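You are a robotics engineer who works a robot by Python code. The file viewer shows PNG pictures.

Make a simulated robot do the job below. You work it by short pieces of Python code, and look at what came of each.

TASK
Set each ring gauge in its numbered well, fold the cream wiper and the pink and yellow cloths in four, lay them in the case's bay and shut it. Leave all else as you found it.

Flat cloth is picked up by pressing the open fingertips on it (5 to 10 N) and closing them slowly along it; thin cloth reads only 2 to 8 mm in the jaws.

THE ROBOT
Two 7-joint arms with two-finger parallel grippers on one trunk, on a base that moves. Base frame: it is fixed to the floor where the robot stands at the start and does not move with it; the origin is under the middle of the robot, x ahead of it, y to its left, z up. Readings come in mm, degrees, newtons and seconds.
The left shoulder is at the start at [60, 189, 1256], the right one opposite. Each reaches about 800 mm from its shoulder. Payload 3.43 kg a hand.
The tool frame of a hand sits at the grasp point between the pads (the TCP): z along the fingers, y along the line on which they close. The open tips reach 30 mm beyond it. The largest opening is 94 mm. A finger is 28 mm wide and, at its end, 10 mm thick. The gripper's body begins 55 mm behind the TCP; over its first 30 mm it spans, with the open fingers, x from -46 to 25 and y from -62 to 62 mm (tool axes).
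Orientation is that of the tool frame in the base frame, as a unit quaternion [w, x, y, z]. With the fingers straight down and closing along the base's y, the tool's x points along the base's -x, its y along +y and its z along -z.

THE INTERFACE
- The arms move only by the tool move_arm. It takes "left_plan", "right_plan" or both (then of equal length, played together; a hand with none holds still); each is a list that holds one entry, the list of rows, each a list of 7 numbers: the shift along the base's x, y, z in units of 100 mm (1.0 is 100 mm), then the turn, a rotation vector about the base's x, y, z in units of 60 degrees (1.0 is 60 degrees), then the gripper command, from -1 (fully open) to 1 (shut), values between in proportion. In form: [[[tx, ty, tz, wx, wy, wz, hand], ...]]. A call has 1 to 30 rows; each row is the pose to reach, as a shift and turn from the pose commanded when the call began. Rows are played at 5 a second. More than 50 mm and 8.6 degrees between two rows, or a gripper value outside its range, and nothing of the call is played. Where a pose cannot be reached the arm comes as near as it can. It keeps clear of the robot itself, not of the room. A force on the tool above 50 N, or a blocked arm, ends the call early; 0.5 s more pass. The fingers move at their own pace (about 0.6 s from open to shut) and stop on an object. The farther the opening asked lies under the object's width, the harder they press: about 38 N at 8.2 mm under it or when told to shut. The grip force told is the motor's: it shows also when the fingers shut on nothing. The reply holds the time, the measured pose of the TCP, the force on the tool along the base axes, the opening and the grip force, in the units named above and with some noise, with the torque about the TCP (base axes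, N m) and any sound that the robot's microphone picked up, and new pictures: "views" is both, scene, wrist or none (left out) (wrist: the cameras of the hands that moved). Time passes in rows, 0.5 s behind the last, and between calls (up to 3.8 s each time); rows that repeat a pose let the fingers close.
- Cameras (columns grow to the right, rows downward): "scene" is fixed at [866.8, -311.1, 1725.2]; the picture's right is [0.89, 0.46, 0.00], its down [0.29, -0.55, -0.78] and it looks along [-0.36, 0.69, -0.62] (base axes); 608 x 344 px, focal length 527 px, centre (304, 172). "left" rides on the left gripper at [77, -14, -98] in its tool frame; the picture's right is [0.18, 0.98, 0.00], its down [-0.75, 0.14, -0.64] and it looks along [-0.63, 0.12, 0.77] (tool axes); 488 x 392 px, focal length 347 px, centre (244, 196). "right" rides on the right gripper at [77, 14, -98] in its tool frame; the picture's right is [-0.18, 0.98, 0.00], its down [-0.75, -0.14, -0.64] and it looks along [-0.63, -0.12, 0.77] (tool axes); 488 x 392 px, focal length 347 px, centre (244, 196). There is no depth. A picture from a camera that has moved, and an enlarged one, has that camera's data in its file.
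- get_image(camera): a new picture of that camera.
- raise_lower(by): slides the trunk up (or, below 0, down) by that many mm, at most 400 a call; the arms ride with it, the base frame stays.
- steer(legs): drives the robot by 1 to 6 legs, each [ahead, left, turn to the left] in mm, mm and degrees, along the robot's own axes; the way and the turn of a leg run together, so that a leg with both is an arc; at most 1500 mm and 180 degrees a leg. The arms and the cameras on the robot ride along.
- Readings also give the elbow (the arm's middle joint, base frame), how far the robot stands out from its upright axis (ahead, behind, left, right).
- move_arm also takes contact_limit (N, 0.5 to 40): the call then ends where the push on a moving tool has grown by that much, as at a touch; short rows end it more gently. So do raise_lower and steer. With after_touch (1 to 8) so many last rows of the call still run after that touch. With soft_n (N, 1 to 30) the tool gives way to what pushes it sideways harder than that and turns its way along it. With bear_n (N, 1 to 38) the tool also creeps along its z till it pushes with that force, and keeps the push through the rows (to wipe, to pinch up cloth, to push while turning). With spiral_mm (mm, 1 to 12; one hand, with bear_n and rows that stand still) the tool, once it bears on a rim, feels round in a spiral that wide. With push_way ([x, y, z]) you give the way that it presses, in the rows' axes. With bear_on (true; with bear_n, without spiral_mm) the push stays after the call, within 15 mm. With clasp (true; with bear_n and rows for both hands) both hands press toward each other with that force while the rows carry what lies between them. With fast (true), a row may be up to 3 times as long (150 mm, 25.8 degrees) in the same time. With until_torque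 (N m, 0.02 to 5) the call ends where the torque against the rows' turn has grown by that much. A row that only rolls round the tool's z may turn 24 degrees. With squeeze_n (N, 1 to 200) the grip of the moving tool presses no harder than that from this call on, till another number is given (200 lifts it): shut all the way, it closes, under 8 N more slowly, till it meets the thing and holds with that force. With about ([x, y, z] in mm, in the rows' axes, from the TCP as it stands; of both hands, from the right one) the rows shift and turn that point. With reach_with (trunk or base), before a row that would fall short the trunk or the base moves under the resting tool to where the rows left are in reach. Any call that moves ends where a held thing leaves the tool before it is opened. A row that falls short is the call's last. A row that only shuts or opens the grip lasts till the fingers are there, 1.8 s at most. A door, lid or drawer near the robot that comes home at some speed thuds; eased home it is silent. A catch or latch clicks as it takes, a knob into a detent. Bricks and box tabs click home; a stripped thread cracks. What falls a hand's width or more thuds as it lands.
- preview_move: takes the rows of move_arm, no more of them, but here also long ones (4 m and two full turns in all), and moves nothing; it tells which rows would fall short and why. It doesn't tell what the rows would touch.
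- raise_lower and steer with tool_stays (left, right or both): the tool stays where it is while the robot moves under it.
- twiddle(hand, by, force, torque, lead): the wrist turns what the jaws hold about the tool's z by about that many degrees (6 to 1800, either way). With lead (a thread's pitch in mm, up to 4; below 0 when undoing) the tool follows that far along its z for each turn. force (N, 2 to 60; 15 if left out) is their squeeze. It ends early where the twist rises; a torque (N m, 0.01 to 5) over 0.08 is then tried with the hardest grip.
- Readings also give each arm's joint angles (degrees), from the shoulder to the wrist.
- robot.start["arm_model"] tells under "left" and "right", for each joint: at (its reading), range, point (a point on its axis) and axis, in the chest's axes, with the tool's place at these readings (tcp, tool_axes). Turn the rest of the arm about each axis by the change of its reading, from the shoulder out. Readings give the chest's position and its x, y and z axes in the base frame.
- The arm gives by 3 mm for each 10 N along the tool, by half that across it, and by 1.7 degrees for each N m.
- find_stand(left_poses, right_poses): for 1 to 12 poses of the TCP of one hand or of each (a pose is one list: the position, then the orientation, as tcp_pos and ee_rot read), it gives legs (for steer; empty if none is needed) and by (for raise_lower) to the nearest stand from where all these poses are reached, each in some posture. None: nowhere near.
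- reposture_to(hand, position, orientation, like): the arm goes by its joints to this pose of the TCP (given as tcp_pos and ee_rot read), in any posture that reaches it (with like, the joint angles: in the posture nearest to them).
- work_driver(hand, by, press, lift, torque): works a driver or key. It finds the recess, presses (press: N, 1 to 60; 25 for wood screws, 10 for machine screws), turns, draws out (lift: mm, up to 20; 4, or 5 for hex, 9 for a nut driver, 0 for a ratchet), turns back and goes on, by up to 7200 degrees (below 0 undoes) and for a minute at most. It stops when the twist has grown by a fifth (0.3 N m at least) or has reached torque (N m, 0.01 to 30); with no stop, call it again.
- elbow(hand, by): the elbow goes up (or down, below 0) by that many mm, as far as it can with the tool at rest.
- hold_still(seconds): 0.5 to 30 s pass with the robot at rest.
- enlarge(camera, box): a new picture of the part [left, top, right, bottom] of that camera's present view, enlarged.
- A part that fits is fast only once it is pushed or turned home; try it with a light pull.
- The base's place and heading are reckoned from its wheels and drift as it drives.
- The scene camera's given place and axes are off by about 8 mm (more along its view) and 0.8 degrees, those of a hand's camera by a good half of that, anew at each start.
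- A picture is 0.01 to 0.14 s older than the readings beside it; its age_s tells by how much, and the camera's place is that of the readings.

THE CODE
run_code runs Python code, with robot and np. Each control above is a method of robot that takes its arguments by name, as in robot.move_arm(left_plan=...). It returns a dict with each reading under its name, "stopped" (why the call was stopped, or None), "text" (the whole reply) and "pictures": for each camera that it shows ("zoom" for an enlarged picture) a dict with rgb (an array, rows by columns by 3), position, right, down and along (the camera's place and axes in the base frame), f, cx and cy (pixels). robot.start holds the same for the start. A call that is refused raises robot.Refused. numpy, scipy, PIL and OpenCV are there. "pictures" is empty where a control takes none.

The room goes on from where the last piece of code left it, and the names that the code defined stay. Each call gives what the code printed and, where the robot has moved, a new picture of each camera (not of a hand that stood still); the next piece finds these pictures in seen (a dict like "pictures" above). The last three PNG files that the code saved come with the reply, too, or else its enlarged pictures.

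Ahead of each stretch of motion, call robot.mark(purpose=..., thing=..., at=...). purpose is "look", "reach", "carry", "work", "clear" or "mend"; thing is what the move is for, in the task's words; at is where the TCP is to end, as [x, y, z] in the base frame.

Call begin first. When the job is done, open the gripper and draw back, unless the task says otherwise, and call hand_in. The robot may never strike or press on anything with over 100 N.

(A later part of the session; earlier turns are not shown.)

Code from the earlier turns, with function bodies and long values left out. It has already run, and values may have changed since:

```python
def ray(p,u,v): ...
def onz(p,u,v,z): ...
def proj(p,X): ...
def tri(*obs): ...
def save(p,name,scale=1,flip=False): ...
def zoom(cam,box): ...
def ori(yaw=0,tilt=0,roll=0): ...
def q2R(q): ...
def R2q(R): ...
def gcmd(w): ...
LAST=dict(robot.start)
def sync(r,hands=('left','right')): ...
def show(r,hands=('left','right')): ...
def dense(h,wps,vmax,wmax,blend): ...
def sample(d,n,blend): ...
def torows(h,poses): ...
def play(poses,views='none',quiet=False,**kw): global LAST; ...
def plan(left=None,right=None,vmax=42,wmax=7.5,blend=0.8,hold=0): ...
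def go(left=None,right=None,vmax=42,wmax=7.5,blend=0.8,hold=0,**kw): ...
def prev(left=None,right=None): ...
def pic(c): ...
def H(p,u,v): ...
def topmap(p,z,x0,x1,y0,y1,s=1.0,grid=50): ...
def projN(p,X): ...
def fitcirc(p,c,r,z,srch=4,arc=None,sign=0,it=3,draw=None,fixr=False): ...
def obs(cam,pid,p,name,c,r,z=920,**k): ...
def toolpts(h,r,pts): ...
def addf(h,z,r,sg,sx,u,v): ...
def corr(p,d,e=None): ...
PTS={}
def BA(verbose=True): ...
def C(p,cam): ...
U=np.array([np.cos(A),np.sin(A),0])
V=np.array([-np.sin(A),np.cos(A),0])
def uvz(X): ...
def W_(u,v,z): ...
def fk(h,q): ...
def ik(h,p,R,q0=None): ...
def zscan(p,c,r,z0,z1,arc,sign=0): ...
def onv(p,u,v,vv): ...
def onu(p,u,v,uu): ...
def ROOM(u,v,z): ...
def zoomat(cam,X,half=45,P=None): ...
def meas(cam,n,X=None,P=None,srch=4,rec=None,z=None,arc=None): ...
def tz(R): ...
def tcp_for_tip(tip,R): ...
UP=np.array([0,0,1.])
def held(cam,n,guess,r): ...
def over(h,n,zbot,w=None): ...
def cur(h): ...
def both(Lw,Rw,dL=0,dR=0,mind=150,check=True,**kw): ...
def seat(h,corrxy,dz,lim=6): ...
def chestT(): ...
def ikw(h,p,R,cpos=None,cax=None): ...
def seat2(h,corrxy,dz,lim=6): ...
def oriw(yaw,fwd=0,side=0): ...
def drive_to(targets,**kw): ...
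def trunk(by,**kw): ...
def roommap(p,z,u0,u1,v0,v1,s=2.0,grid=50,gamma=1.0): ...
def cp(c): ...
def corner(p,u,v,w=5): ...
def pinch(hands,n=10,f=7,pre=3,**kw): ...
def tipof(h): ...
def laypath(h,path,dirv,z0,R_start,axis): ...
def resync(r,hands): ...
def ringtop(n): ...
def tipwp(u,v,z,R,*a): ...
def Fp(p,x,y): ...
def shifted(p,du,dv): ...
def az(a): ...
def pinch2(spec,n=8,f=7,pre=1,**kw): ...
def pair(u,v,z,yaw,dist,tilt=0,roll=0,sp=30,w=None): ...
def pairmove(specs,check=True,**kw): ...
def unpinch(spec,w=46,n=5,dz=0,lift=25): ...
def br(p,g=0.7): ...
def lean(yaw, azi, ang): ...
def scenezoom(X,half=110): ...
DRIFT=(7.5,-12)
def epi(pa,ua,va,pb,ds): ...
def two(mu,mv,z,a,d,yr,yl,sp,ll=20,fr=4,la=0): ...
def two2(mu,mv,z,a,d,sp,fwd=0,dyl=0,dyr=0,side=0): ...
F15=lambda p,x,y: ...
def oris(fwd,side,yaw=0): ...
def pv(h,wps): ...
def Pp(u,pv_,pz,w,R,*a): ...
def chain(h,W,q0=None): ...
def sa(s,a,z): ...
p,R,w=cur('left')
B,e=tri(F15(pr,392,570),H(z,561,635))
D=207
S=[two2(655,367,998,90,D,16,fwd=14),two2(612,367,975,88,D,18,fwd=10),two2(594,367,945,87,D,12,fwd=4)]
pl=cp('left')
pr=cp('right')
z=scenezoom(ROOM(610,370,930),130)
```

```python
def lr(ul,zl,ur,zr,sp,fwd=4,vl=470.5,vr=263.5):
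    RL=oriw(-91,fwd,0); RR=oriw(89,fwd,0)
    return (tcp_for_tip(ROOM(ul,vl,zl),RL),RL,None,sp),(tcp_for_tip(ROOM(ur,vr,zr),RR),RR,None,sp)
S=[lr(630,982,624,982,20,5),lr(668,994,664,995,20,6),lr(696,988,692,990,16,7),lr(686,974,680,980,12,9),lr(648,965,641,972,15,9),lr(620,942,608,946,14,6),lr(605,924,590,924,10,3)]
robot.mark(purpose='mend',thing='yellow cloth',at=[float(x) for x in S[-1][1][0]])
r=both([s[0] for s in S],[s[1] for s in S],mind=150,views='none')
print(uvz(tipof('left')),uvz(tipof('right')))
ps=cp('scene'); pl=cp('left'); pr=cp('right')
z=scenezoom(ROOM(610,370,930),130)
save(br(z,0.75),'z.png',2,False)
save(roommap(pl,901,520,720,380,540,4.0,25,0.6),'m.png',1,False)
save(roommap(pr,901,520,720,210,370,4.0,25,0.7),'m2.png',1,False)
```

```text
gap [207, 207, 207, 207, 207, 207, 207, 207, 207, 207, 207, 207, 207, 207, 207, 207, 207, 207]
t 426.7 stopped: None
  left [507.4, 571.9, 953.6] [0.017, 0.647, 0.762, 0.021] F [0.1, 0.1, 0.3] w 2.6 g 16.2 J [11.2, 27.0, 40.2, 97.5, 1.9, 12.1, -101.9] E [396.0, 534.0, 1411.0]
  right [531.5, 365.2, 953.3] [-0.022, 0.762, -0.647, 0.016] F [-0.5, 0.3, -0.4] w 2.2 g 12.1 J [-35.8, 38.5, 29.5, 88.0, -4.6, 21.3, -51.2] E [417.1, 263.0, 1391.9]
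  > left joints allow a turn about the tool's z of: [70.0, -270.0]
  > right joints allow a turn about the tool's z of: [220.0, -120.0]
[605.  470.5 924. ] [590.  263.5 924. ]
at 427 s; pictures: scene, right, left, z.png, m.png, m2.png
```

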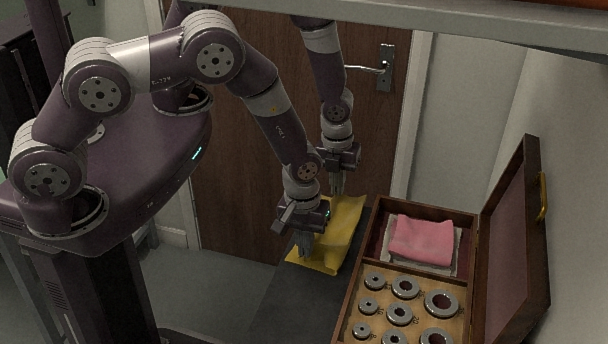

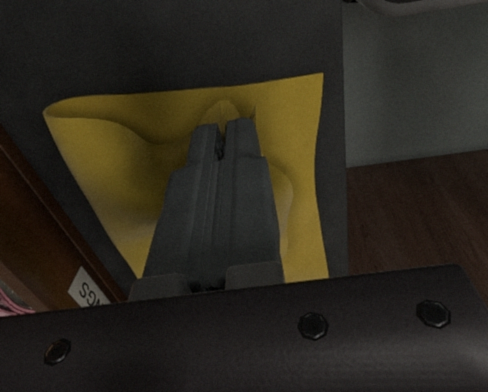

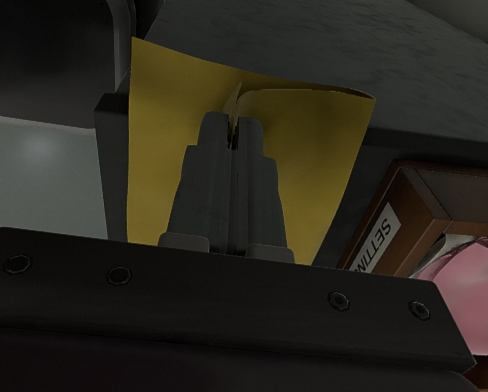

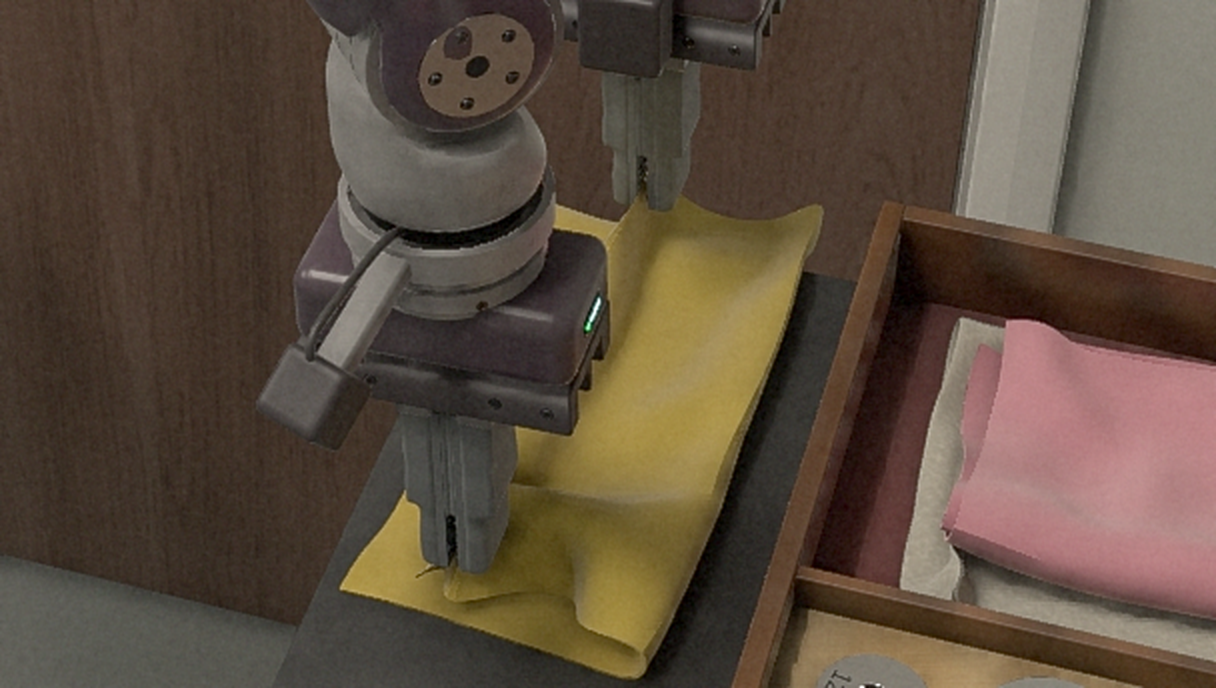

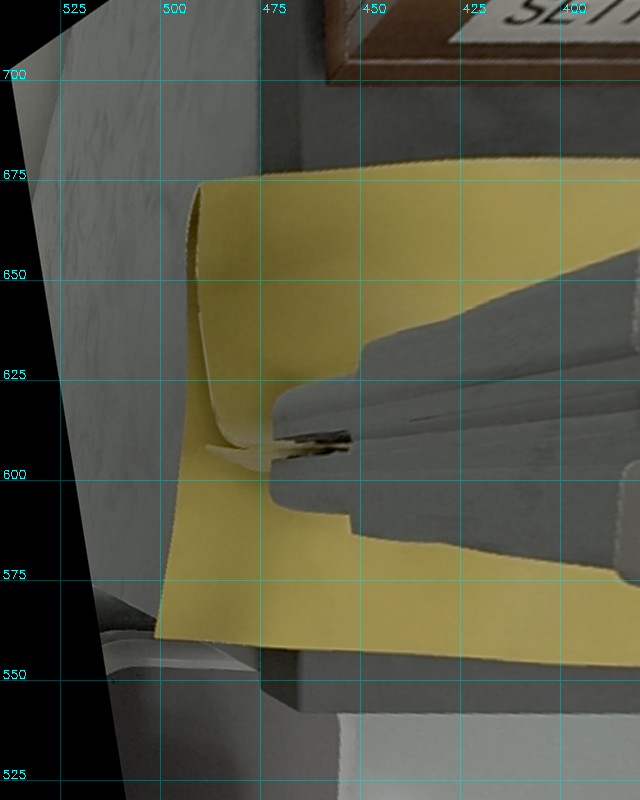

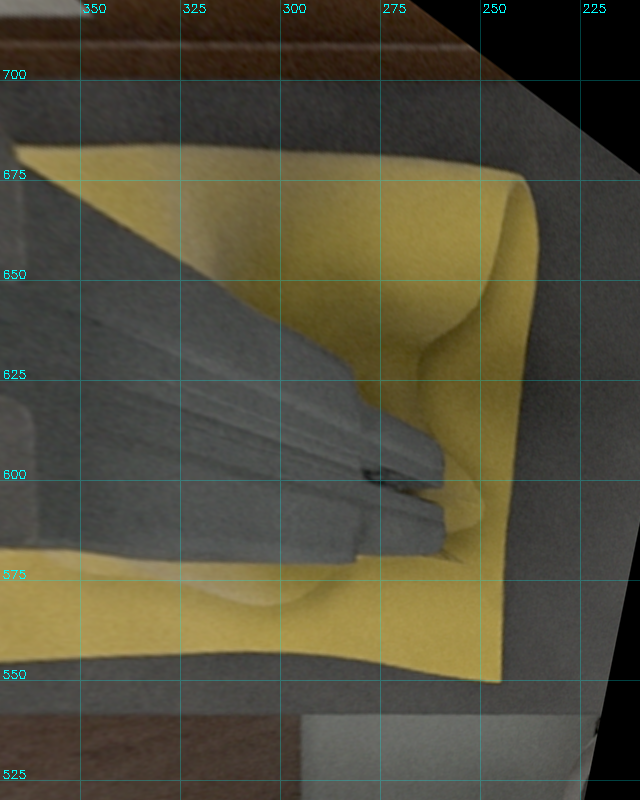

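```python
S=[lr(600,916,587,915,8,1,470,262),lr(608,907,591,907,7,0,469.5,262)]
robot.mark(purpose='work',thing='yellow cloth',at=[float(x) for x in S[-1][1][0]])
r=both([s[0] for s in S],[s[1] for s in S],mind=150,views='none')
ps={}
for h,W_ in (('left',42),('right',36)):
    p,R,_=cur(h)
    ps[h]=[(p,R,0)]*2+[(p-U*(W_*(i+1)/6-2)/2,R,W_*(i+1)/6) for i in range(6)]+[(p-U*(W_-2)/2,R,W_)]
r=play(ps,bear_n=3,squeeze_n=200)
ps={}
for h,W_ in (('left',42),('right',36)):
    p,R,_=cur(h)
    ps[h]=[(p+UP*dz,R,W_+dw) for dz,dw in [(8,0),(28,6),(58,12)]]
robot.mark(purpose='clear',thing='yellow cloth',at=[float(x) for x in ps['right'][-1][0]])
r=play(ps); resync(r,['left','right'])
ps=cp('scene'); pl=cp('left'); pr=cp('right')
z=scenezoom(ROOM(610,370,930),130)
save(br(z,0.75),'z.png',2,False)
save(roommap(pl,902,520,720,380,540,4.0,25,0.6),'m.png',1,False)
save(roommap(pr,902,520,720,210,370,4.0,25,0.7),'m2.png',1,False)
```

```text
gap [207, 208, 208, 208, 208]
t 427.9 stopped: None
  left [511.5, 571.8, 937.7] [0.001, 0.647, 0.762, 0.001] F [0.1, -0.3, 0.7] w 2.6 g 16.1 J [10.6, 31.8, 39.0, 93.6, 0.1, 15.4, -99.6] E [409.0, 536.1, 1395.2]
  right [534.6, 364.1, 936.8] [-0.001, 0.763, -0.647, 0.001] F [-0.6, 0.6, 2.0] w 2.2 g 12.9 J [-34.6, 42.7, 28.4, 84.7, -0.1, 24.0, -56.6] E [428.0, 266.0, 1376.1]
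  > left joints allow a turn about the tool's z of: [70.0, -270.0]
  > right joints allow a turn about the tool's z of: [230.0, -110.0]
t 430.0 stopped: None
  left [492.3, 568.5, 937.4] [-0.001, 0.647, 0.762, 0.0] F [0.2, 0.2, 0.2] w 41.8 g 0.1 J [11.1, 29.4, 40.8, 97.0, -0.6, 12.6, -99.4] E [403.1, 536.1, 1399.9]
  right [518.2, 360.7, 936.2] [0.001, 0.762, -0.647, -0.002] F [0.6, 0.0, 2.0] w 36.1 g 0.1 J [-35.7, 40.8, 29.9, 87.5, 0.6, 21.9, -56.0] E [422.0, 267.0, 1379.9]
  > left joints allow a turn about the tool's z of: [70.0, -270.0]
  > right joints allow a turn about the tool's z of: [220.0, -110.0]
t 431.8 stopped: None
  left [492.2, 569.3, 995.0] [-0.001, 0.647, 0.762, -0.001] F [0.1, 0.3, 0.3] w 54.1 g 0.2 J [11.3, 20.5, 37.4, 102.2, -0.2, 19.9, -99.9] E [374.2, 527.1, 1444.1]
  right [517.6, 360.8, 993.3] [0.0, 0.762, -0.647, -0.001] F [-0.2, 0.3, -0.3] w 48.2 g 0.1 J [-35.8, 32.5, 27.8, 91.9, 0.3, 27.6, -55.6] E [404.0, 250.2, 1423.0]
  > left joints allow a turn about the tool's z of: [70.0, -270.0]
  > right joints allow a turn about the tool's z of: [220.0, -110.0]
Traceback (most recent call last):
  File "code160", line 17, in <module>
    z=scenezoom(ROOM(610,370,930),130)
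                ~~~~^^^^^^^^^^^^^
  File "code18", line 9, in ROOM
    def ROOM(u,v,z): return W_(u,v,z)
                            ~~^^^^^^^
TypeError: 'int' object is not callable
at 432 s; pictures: scene, right, left
```

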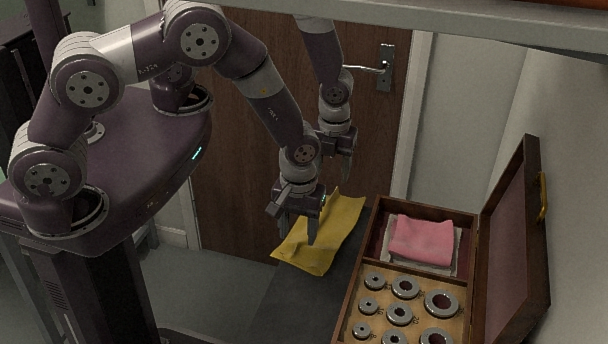

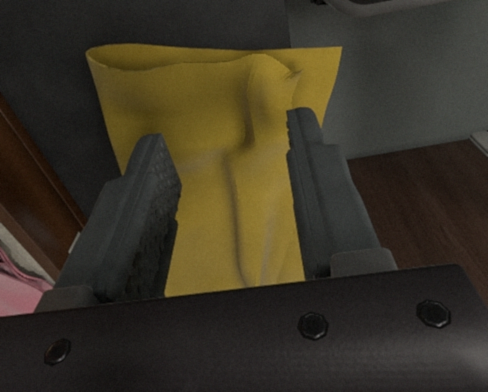

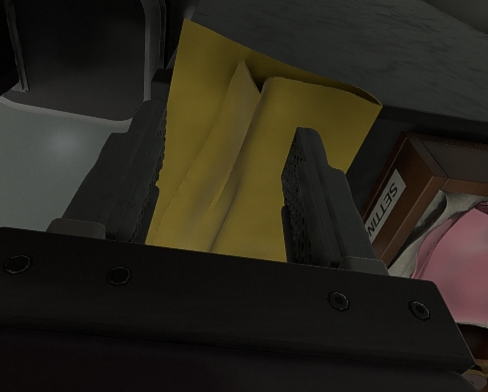

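```python
def W_(u,v,z): return u*U+v*V+z*UP
print(uvz(ROOM(600,300,900)))
pl=cp('left'); pr=cp('right')
z=scenezoom(ROOM(600,370,915),110)
save(br(z,0.75),'z.png',2,False)
save(roommap(pl,902,500,720,360,540,4.0,25,0.6),'m.png',1,False)
save(roommap(pr,902,500,720,210,390,4.0,25,0.7),'m2.png',1,False)
```

```text
[600. 300. 900.]
at 432 s; pictures: z.png, m.png, m2.png
```

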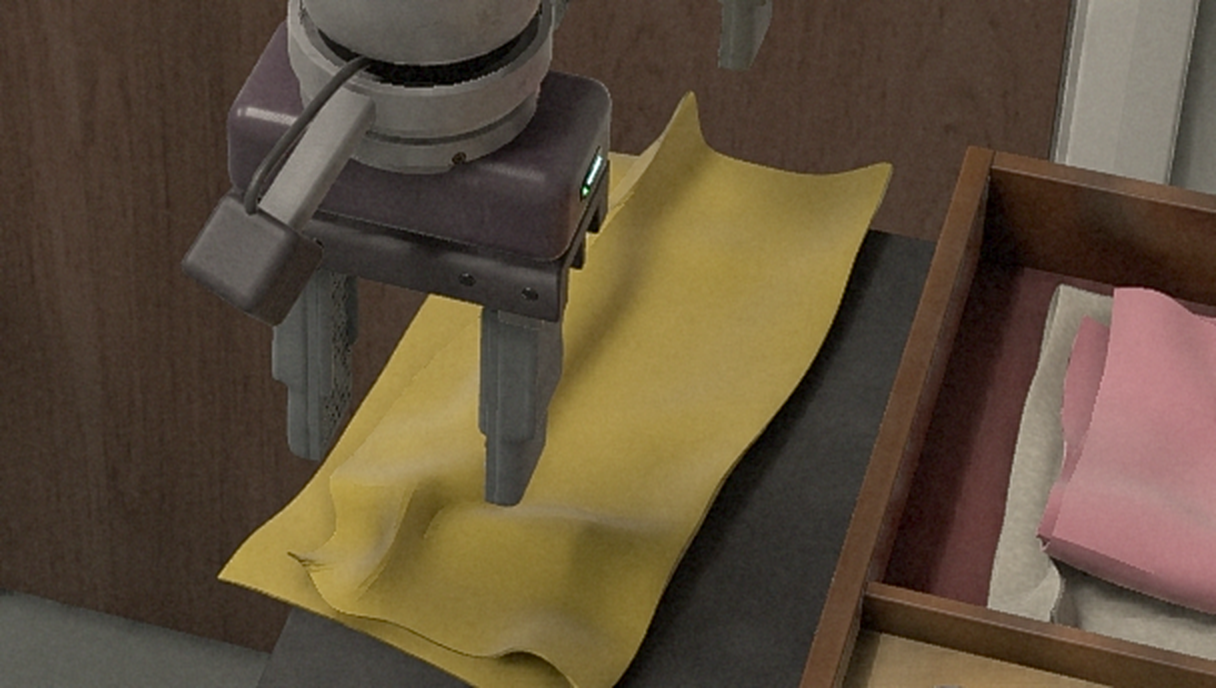

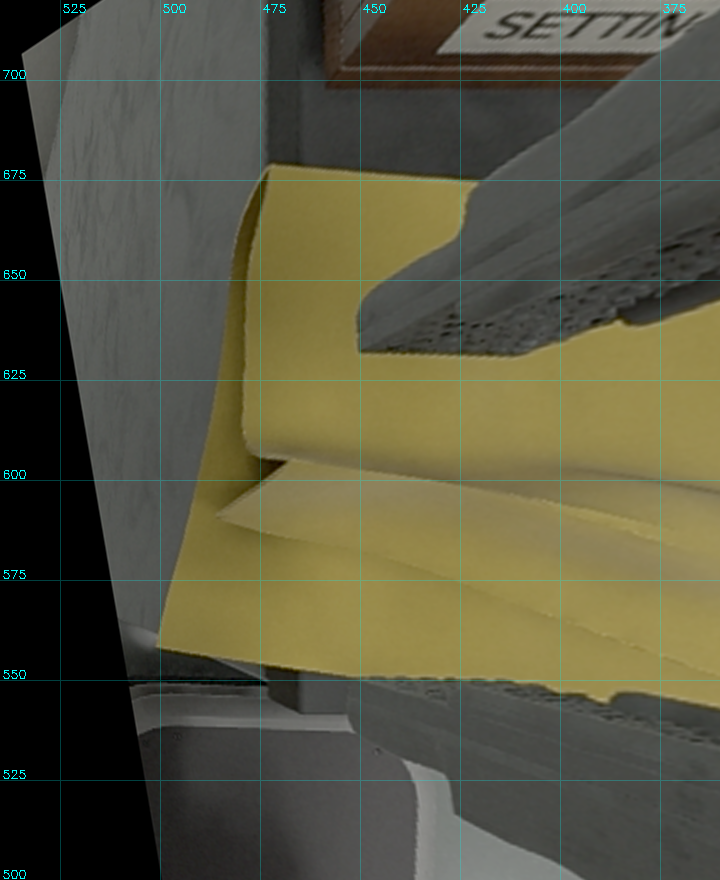

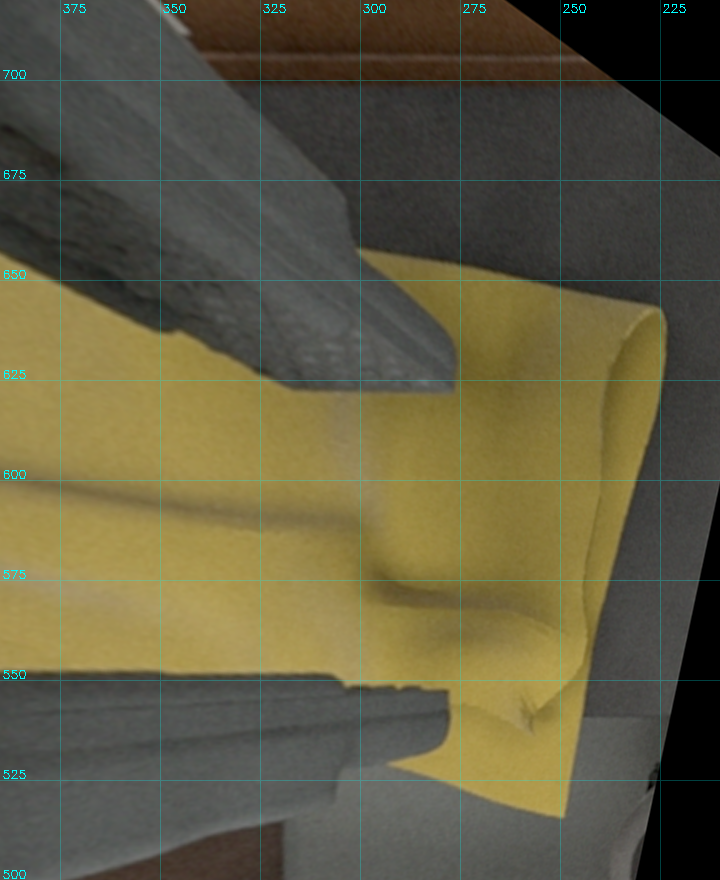

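```python
RL=oriw(-96,0,0); RR=oriw(70,4,0)
Lw=[(tcp_for_tip(ROOM(630,442,950),RL),RL,34,28),(tcp_for_tip(ROOM(642,436,912),RL),RL,34,16)]
Rw=[(tcp_for_tip(ROOM(580,230,1000),oriw(82,2,0)),oriw(82,2,0),20,30),(tcp_for_tip(ROOM(570,110,1030),RR),RR,20,30)]
robot.mark(purpose='mend',thing='yellow cloth',at=[float(x) for x in ROOM(642,450,934)])
r=both(Lw,Rw,mind=150,views='none')
p,R,w=cur('left')
r=play({'left':[(p,R,w)]*4+[(p+V*14*(i+1)/4,oriw(-96+8*(i+1)/4,0,0),w) for i in range(4)]},bear_n=6)
p,R,w=cur('left')
RG=oris(28,-42); R1=oris(13,-18,-35)
Lw=[(p+UP*22,R,w,14),(tcp_for_tip(ROOM(626,485,985),R1),R1,66,30),Pp(632,512,938,70,RG,26),Pp(632,510,895,70,RG,14)]
prev(Lw,None)
robot.mark(purpose='reach',thing='yellow cloth',at=[float(x) for x in Lw[-1][0]])
r=go(left=Lw); resync(r,['left'])
ps=cp('scene'); pl=cp('left')
z=scenezoom(ROOM(610,420,915),100)
save(br(z,0.75),'z.png',2,False); save(br(pl,0.7),'l.png',2,True)
```

```text
gap [210, 216, 230, 253, 277, 302, 325, 334]
t 434.7 stopped: None
  left [552.5, 546.2, 941.1] [0.002, 0.678, 0.736, -0.001] F [0.2, 0.1, 0.3] w 34.1 g 0.1 J [5.3, 35.8, 35.4, 87.8, 1.0, 20.8, -99.8] E [424.0, 517.2, 1387.0]
  right [538.3, 211.6, 1058.3] [0.03, -0.648, 0.761, -0.018] F [-0.4, 0.0, -0.3] w 20.2 g 0.0 J [-15.1, 11.8, 30.5, 111.1, -2.5, 22.6, -55.2] E [382.0, 148.0, 1490.0]
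  > left joints allow a turn about the tool's z of: [70.0, -270.0]
  > right joints allow a turn about the tool's z of: [220.0, -110.0]
t 436.7 stopped: None
  left [550.3, 559.5, 934.2] [0.003, 0.624, 0.782, -0.001] F [0.3, -0.9, 5.5] w 34.1 g 0.0 J [7.4, 37.1, 35.5, 86.8, 1.0, 20.4, -93.6] E [425.1, 525.8, 1381.0]
  > left joints allow a turn about the tool's z of: [80.0, -260.0]
every row is in reach
t 441.3 stopped: None
  left [515.9, 606.2, 935.5] [0.255, -0.168, 0.894, -0.327] F [-0.4, -0.5, -0.3] w 68.2 g 0.0 J [40.4, 38.9, 49.5, 83.0, 82.9, 49.5, -106.3] E [348.9, 651.0, 1333.9]
  > left joints allow a turn about the tool's z of: [80.0, -290.0]
at 441 s; pictures: scene, right, left, z.png, l.png
```

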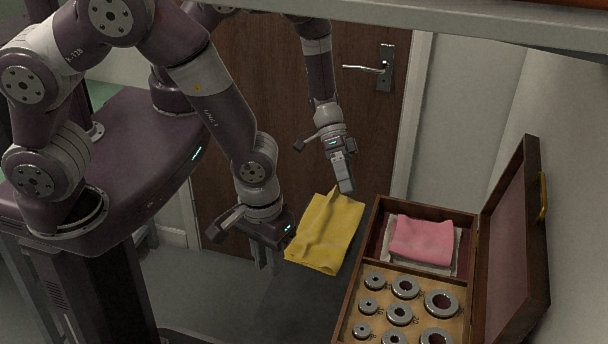

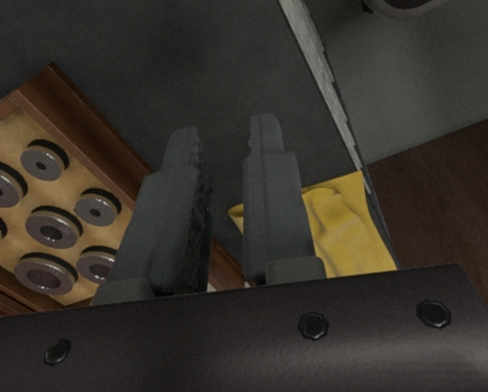

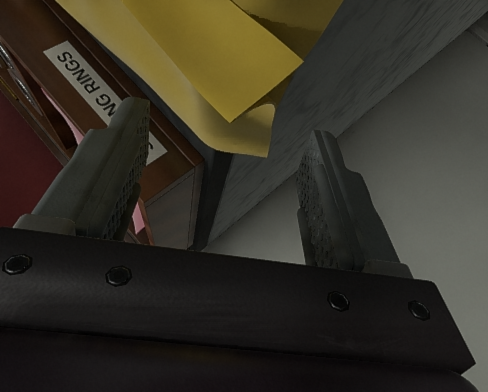

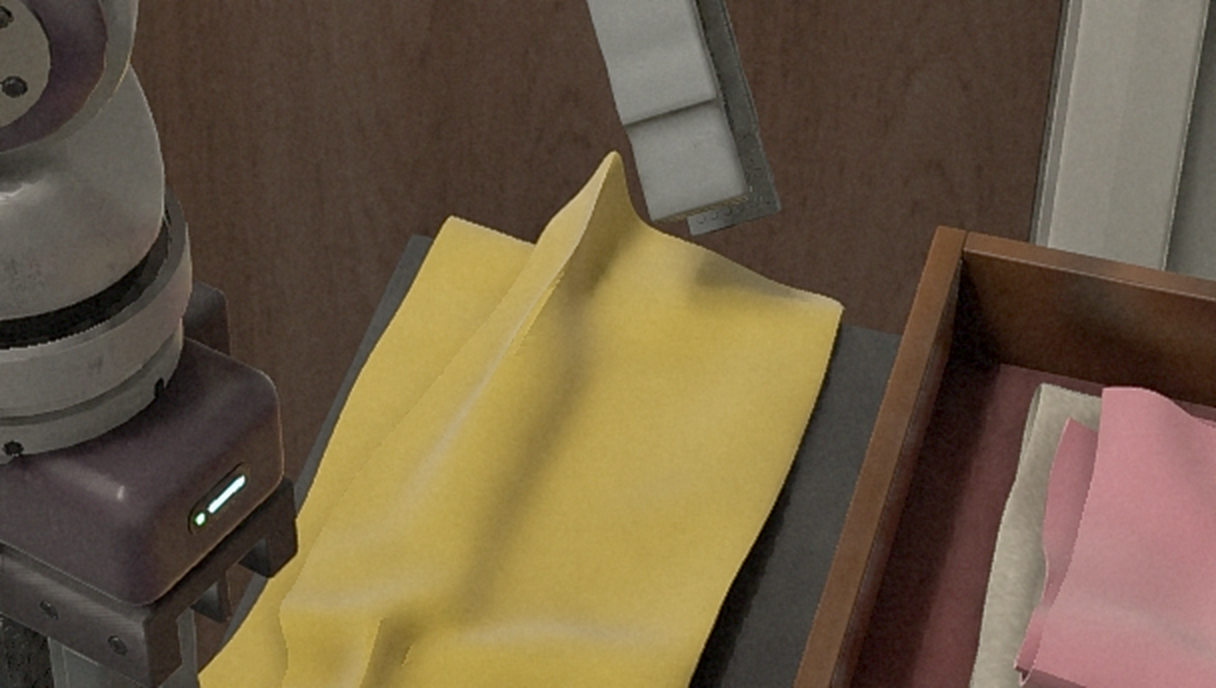

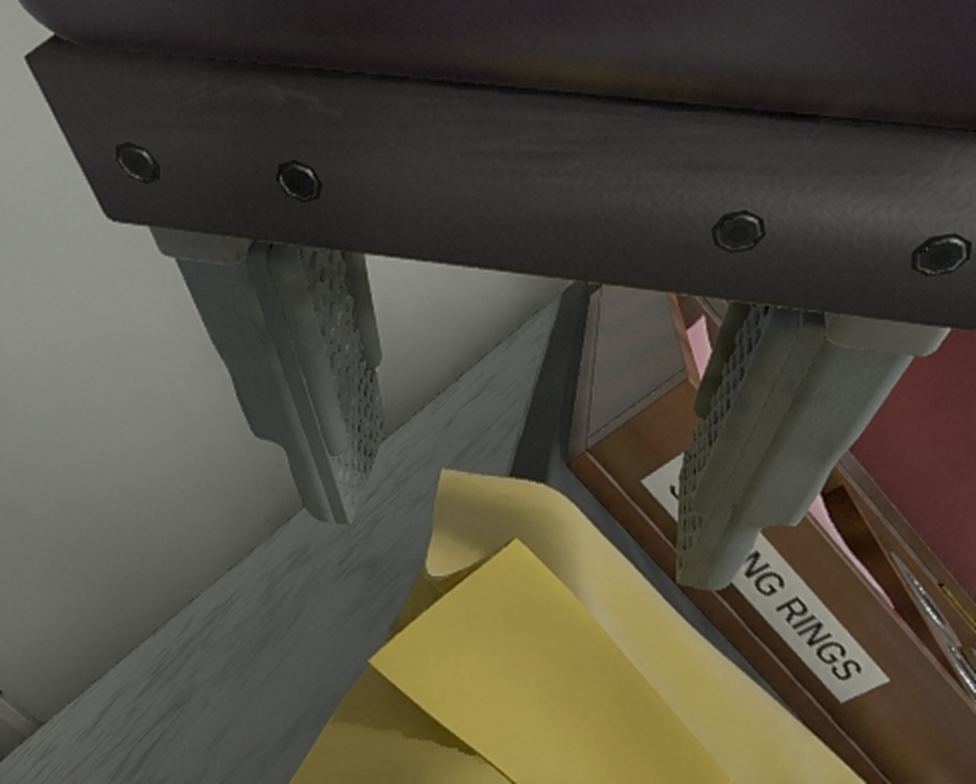

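```python
for nm,a,b in [('fold end',(442,469),(843,304)),('pleat base',(428,572),(648,224)),('pleat top',(518,540),(615,152))]:
    X,e=tri(Fp(pl,*a),H(z,*b));print(nm,uvz(X),e)
print('bench edge',uvz(onz(*Fp(pl,548,478),900)),uvz(onz(*Fp(pl,575,380),900)))
print('case foot',uvz(onz(*Fp(pl,570,462),900)))
print(uvz(pl['position']))
for xy in [(432,540),(436,505),(395,630),(340,715)]:
    print(xy,[uvz(onu(*Fp(pl,*xy),uu)).round(0).tolist() for uu in (610,630,650)])
```

```text
fold end [667.18 491.28 886.66] [1.1, 1.1]
pleat base [605.56 491.28 902.67] [1.5, 1.5]
pleat top [593.7  491.37 928.03] [1.2, 1.2]
bench edge [688.88 464.06 900.  ] [786.23 458.74 900.  ]
case foot [712.5  455.71 900.  ]
[499.44 531.44 980.22]
(432, 540) [[610.0, 496.0, 907.0], [630.0, 489.0, 894.0], [650.0, 483.0, 880.0]]
(436, 505) [[610.0, 501.0, 913.0], [630.0, 495.0, 901.0], [650.0, 490.0, 889.0]]
(395, 630) [[610.0, 485.0, 885.0], [630.0, 476.0, 868.0], [650.0, 468.0, 850.0]]
(340, 715) [[610.0, 475.0, 857.0], [630.0, 465.0, 835.0], [650.0, 455.0, 813.0]]
at 441 s; pictures: none, as the robot has not moved
```

```python
seq=[(508,880,80),(500,866,84),(487,861,84),(475,861,84),(471.5,868,82),(471.5,880,72),(471.5,892,58),(471,902,46),(468.5,909,34),(465.5,912,24),(465.5,912,14)]
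ps=[Pp(634,a,b,w,RG) for a,b,w in seq]
t=robot.preview_move(left_plan=[torows('left',ps)])['text'];print(t)
if 'every row' in t:
    robot.mark(purpose='reach',thing='yellow cloth',at=[float(x) for x in ps[-1][0]])
    r=play({'left':ps})
    pl=cp('left'); zl=C(zoom('left',[160,60,330,196]),'left'); save(br(zl,0.6),'zl.png',2,True)
    z=scenezoom(ROOM(625,460,920),60)
    save(br(z,0.75),'z.png',2,False)
```

```text
every row is in reach
t 444.0 stopped: None
  left [521.6, 582.6, 936.2] [0.255, -0.168, 0.895, -0.326] F [-0.2, -0.9, -0.4] w 13.4 g 0.0 J [36.7, 36.4, 52.5, 84.1, 87.9, 48.8, -108.3] E [356.9, 636.1, 1337.0]
  > left joints allow a turn about the tool's z of: [80.0, -290.0]
at 444 s; pictures: scene, left, zl.png, z.png
```

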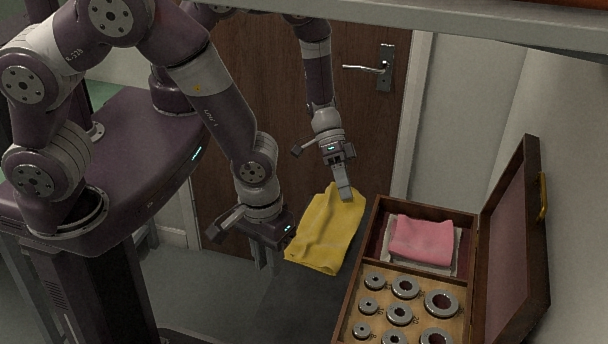

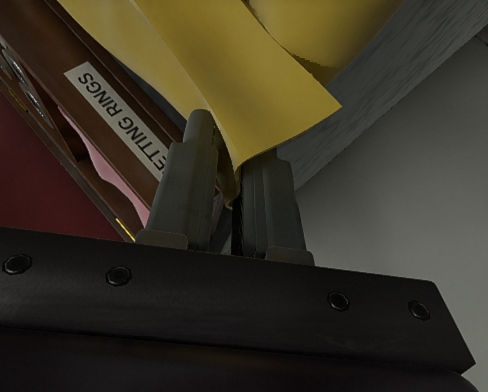

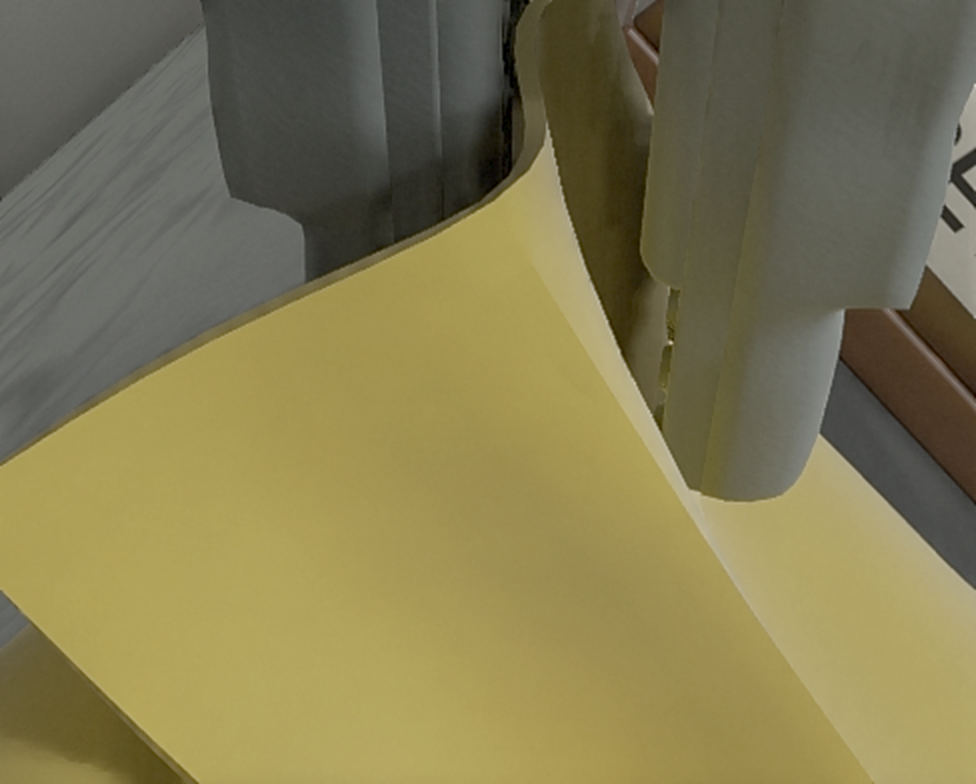

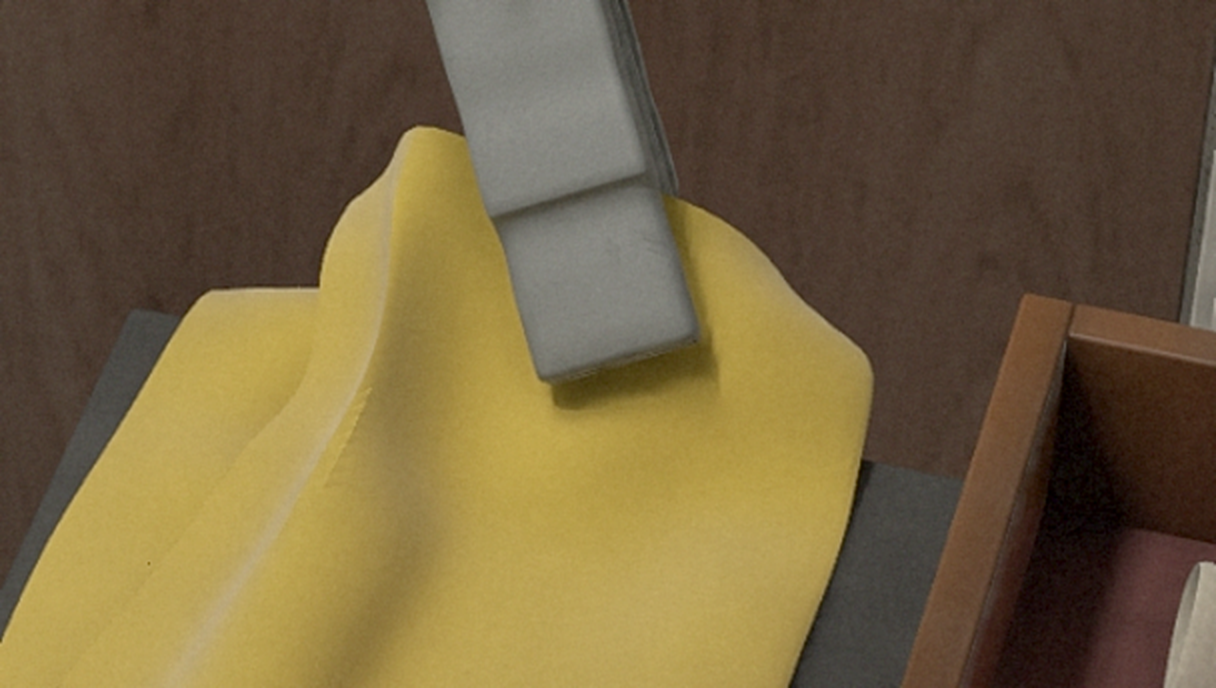

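```python
ps=[Pp(634,465.5,912,7,RG),Pp(634,465.5,912,3,RG)[:2]+(0,),Pp(634,465.5,912,3,RG)[:2]+(0,)]
robot.mark(purpose='carry',thing='yellow cloth',at=[float(x) for x in ROOM(640,480,1165)])
r=play({'left':ps},squeeze_n=18)
W=[tipwp(633,460,950,RG,14),tipwp(630,452,1050,oris(28,-30),26),tipwp(640,468,1140,oris(28,-18),24)]
prev(W,None)
if r['left_gripper_width']>1.5:
    r=go(left=W)
ps=cp('scene'); pl=cp('left'); pr=cp('right')
z=scenezoom(ROOM(630,450,1030),150)
save(br(z,0.75),'z.png',2,False); save(br(pl,0.7),'l.png',2,True)
```

```text
t 444.9 stopped: None
  left [521.4, 586.9, 932.7] [0.254, -0.169, 0.895, -0.326] F [0.0, -0.7, -0.2] w 6.4 g 17.2 J [37.3, 37.5, 52.1, 83.2, 87.0, 48.9, -107.9] E [356.1, 639.1, 1332.9]
  > left joints allow a turn about the tool's z of: [80.0, -290.0]
every row is in reach
t 448.0 stopped: None
  left [528.8, 582.8, 1165.6] [0.251, -0.125, 0.951, -0.13] F [0.2, 0.0, -0.3] w 6.2 g 17.7 J [25.3, -1.0, 26.8, 115.2, 57.4, 31.0, -66.8] E [258.3, 511.0, 1527.0]
  > left joints allow a turn about the tool's z of: [110.0, -240.0]
at 448 s; pictures: scene, left, z.png, l.png
```

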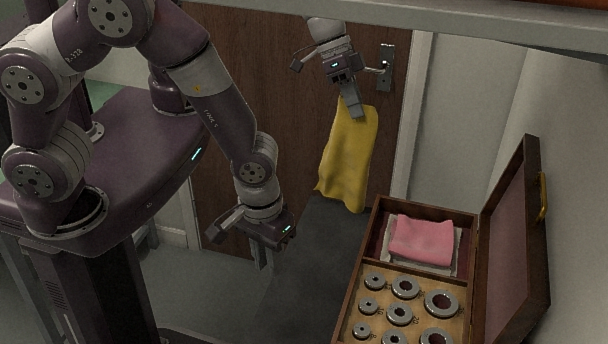

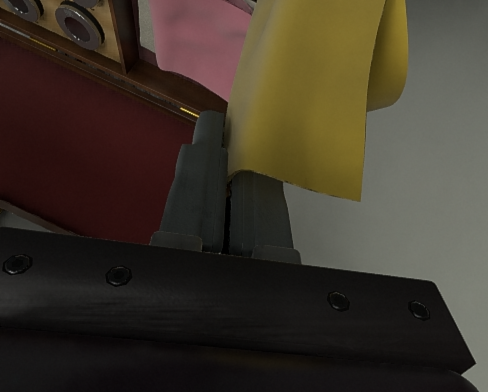

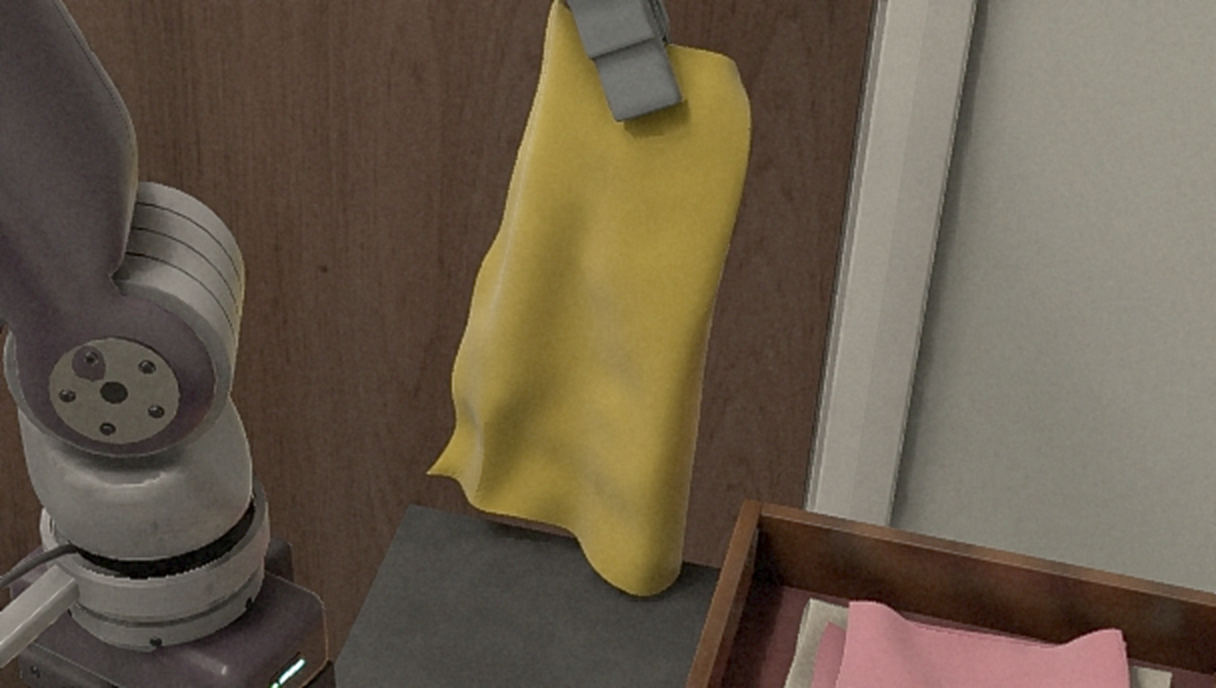

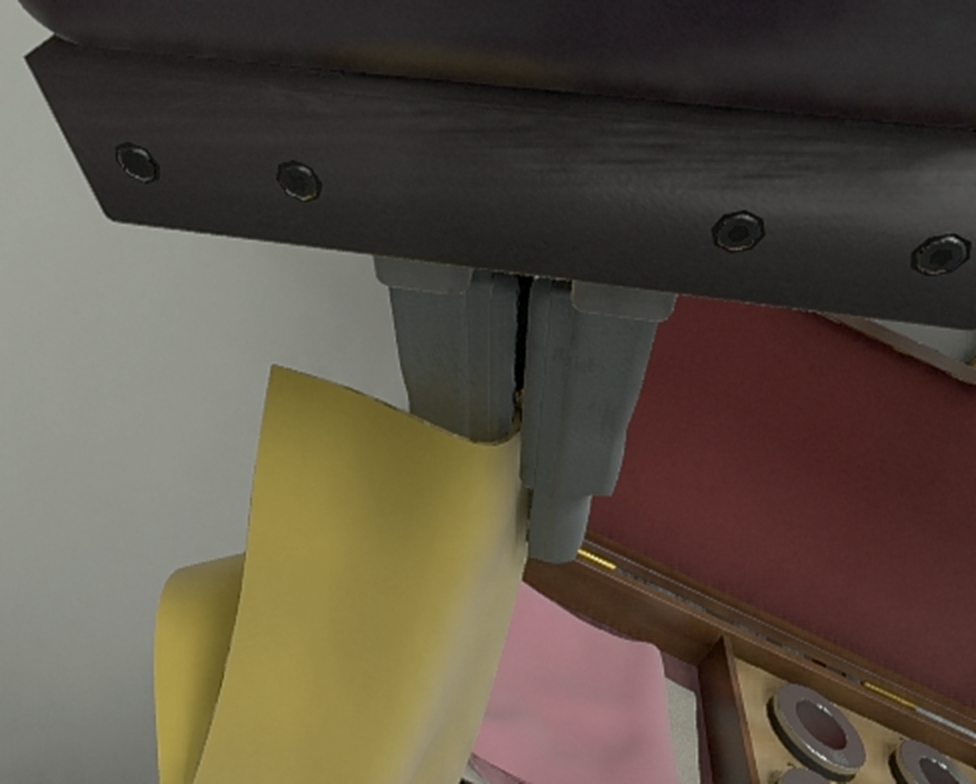

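```python
zl=C(zoom('left',[190,140,290,220]),'left'); save(br(zl,0.45),'zl.png',2,True)
zl2=C(zoom('left',[200,0,460,209]),'left'); save(br(zl2,0.6),'zl2.png',2,True)
z2=scenezoom(ROOM(630,470,1130),60); save(br(z2,0.75),'z2.png',2,False)
print(uvz(pl['position']))
```

```text
[ 508.    484.98 1218.2 ]
at 453 s; pictures: zl.png, zl2.png, z2.png
```

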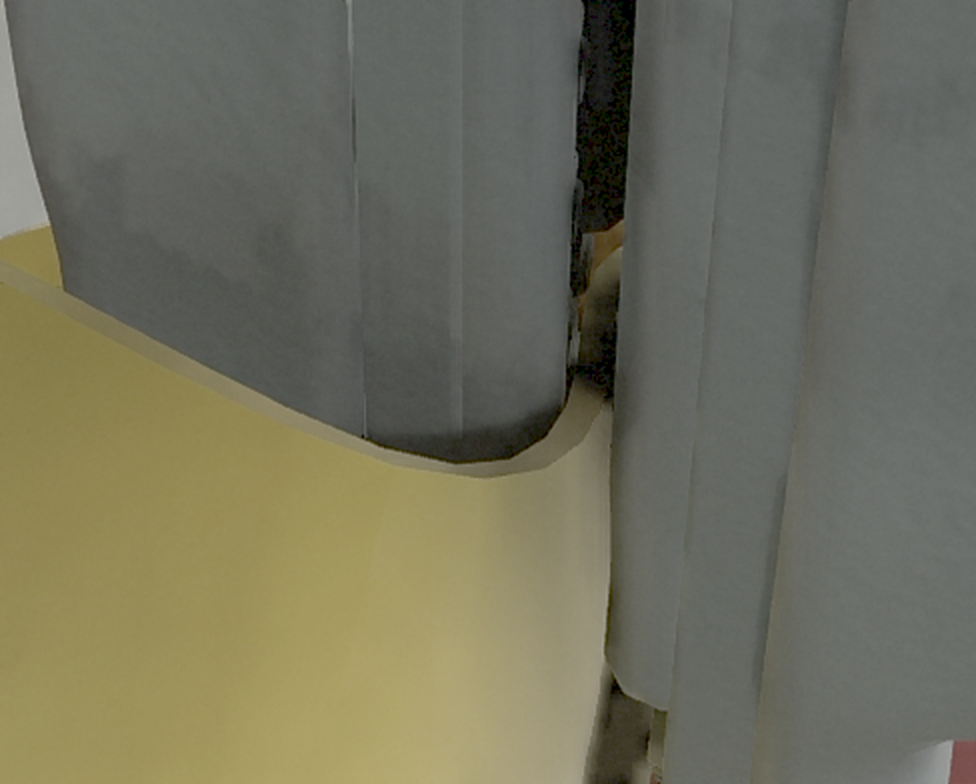

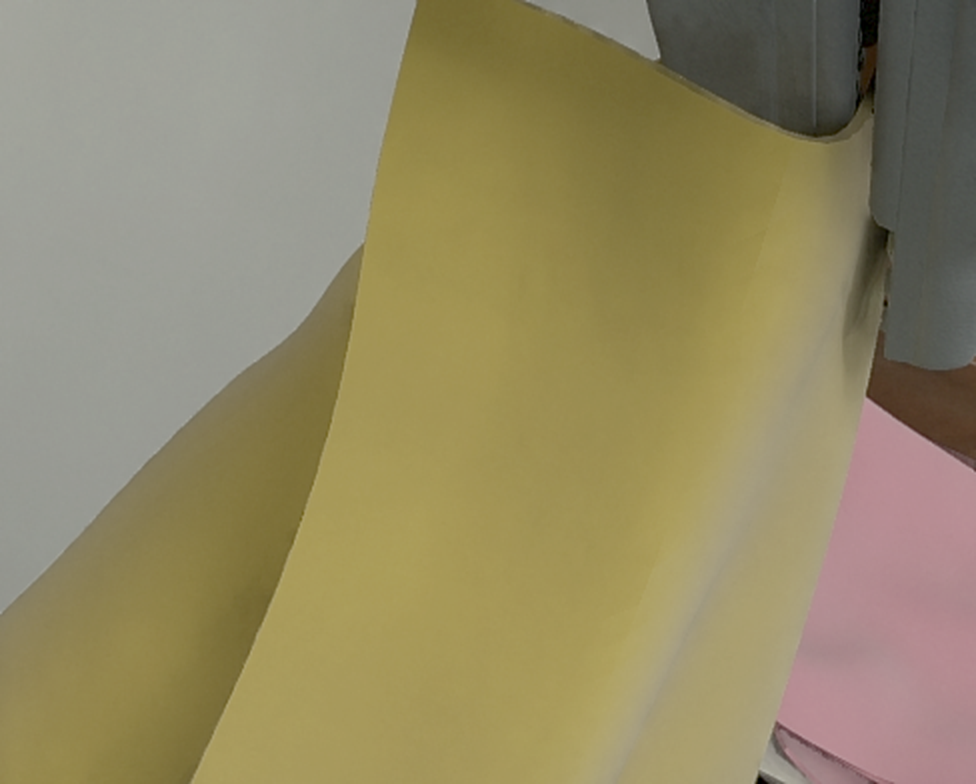

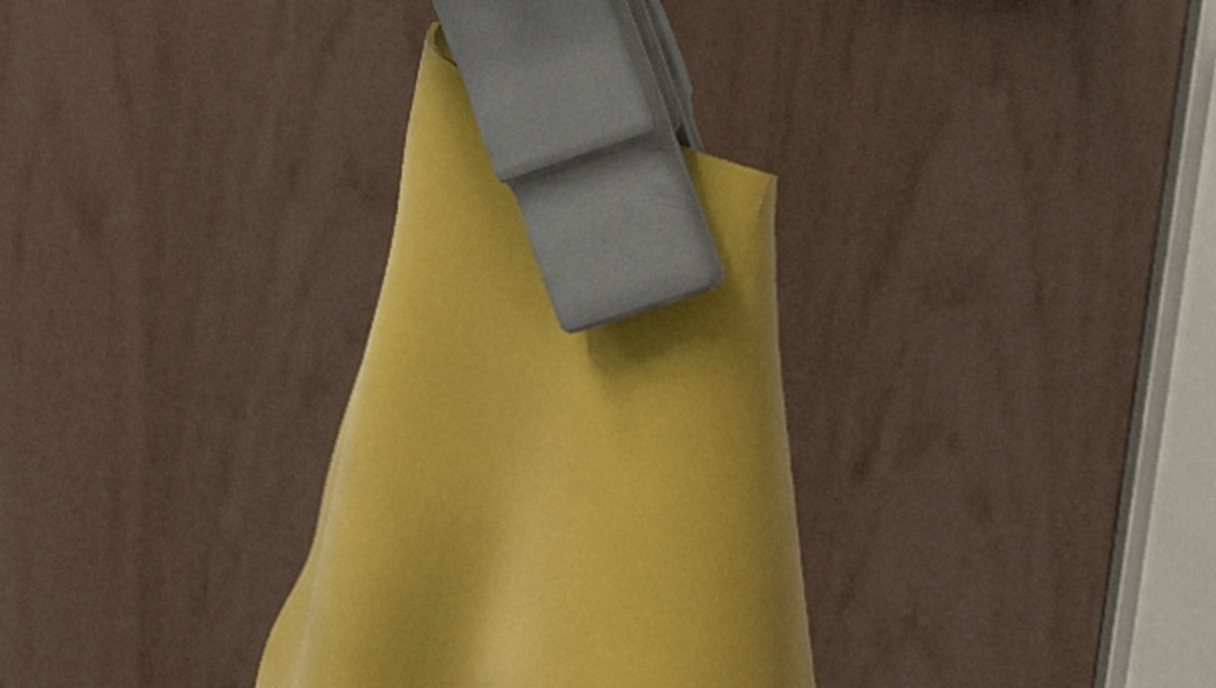

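```python
ps=cp('scene'); pl=cp('left'); pr=cp('right')
z=scenezoom(ROOM(630,450,1020),160)
save(br(z,0.75),'z.png',2,False); save(br(pl,0.7),'l.png',2,True)
r=robot.hold_still(seconds=0.5); LAST.update(r); show(r)
```

```text
t 458.0 stopped: None
  left [528.8, 582.8, 1165.4] [0.251, -0.125, 0.951, -0.13] F [-0.3, -0.2, -0.5] w 6.4 g 16.5 J [25.3, -1.0, 26.8, 115.2, 57.6, 31.0, -67.0] E [258.3, 511.0, 1527.0]
  right [538.4, 211.6, 1058.6] [0.031, -0.647, 0.761, -0.019] F [-0.4, 0.4, -0.1] w 20.2 g 0.0 J [-15.0, 11.8, 30.5, 110.9, -2.5, 22.7, -55.3] E [382.0, 148.0, 1490.0]
at 458 s; pictures: scene, z.png, l.png
```

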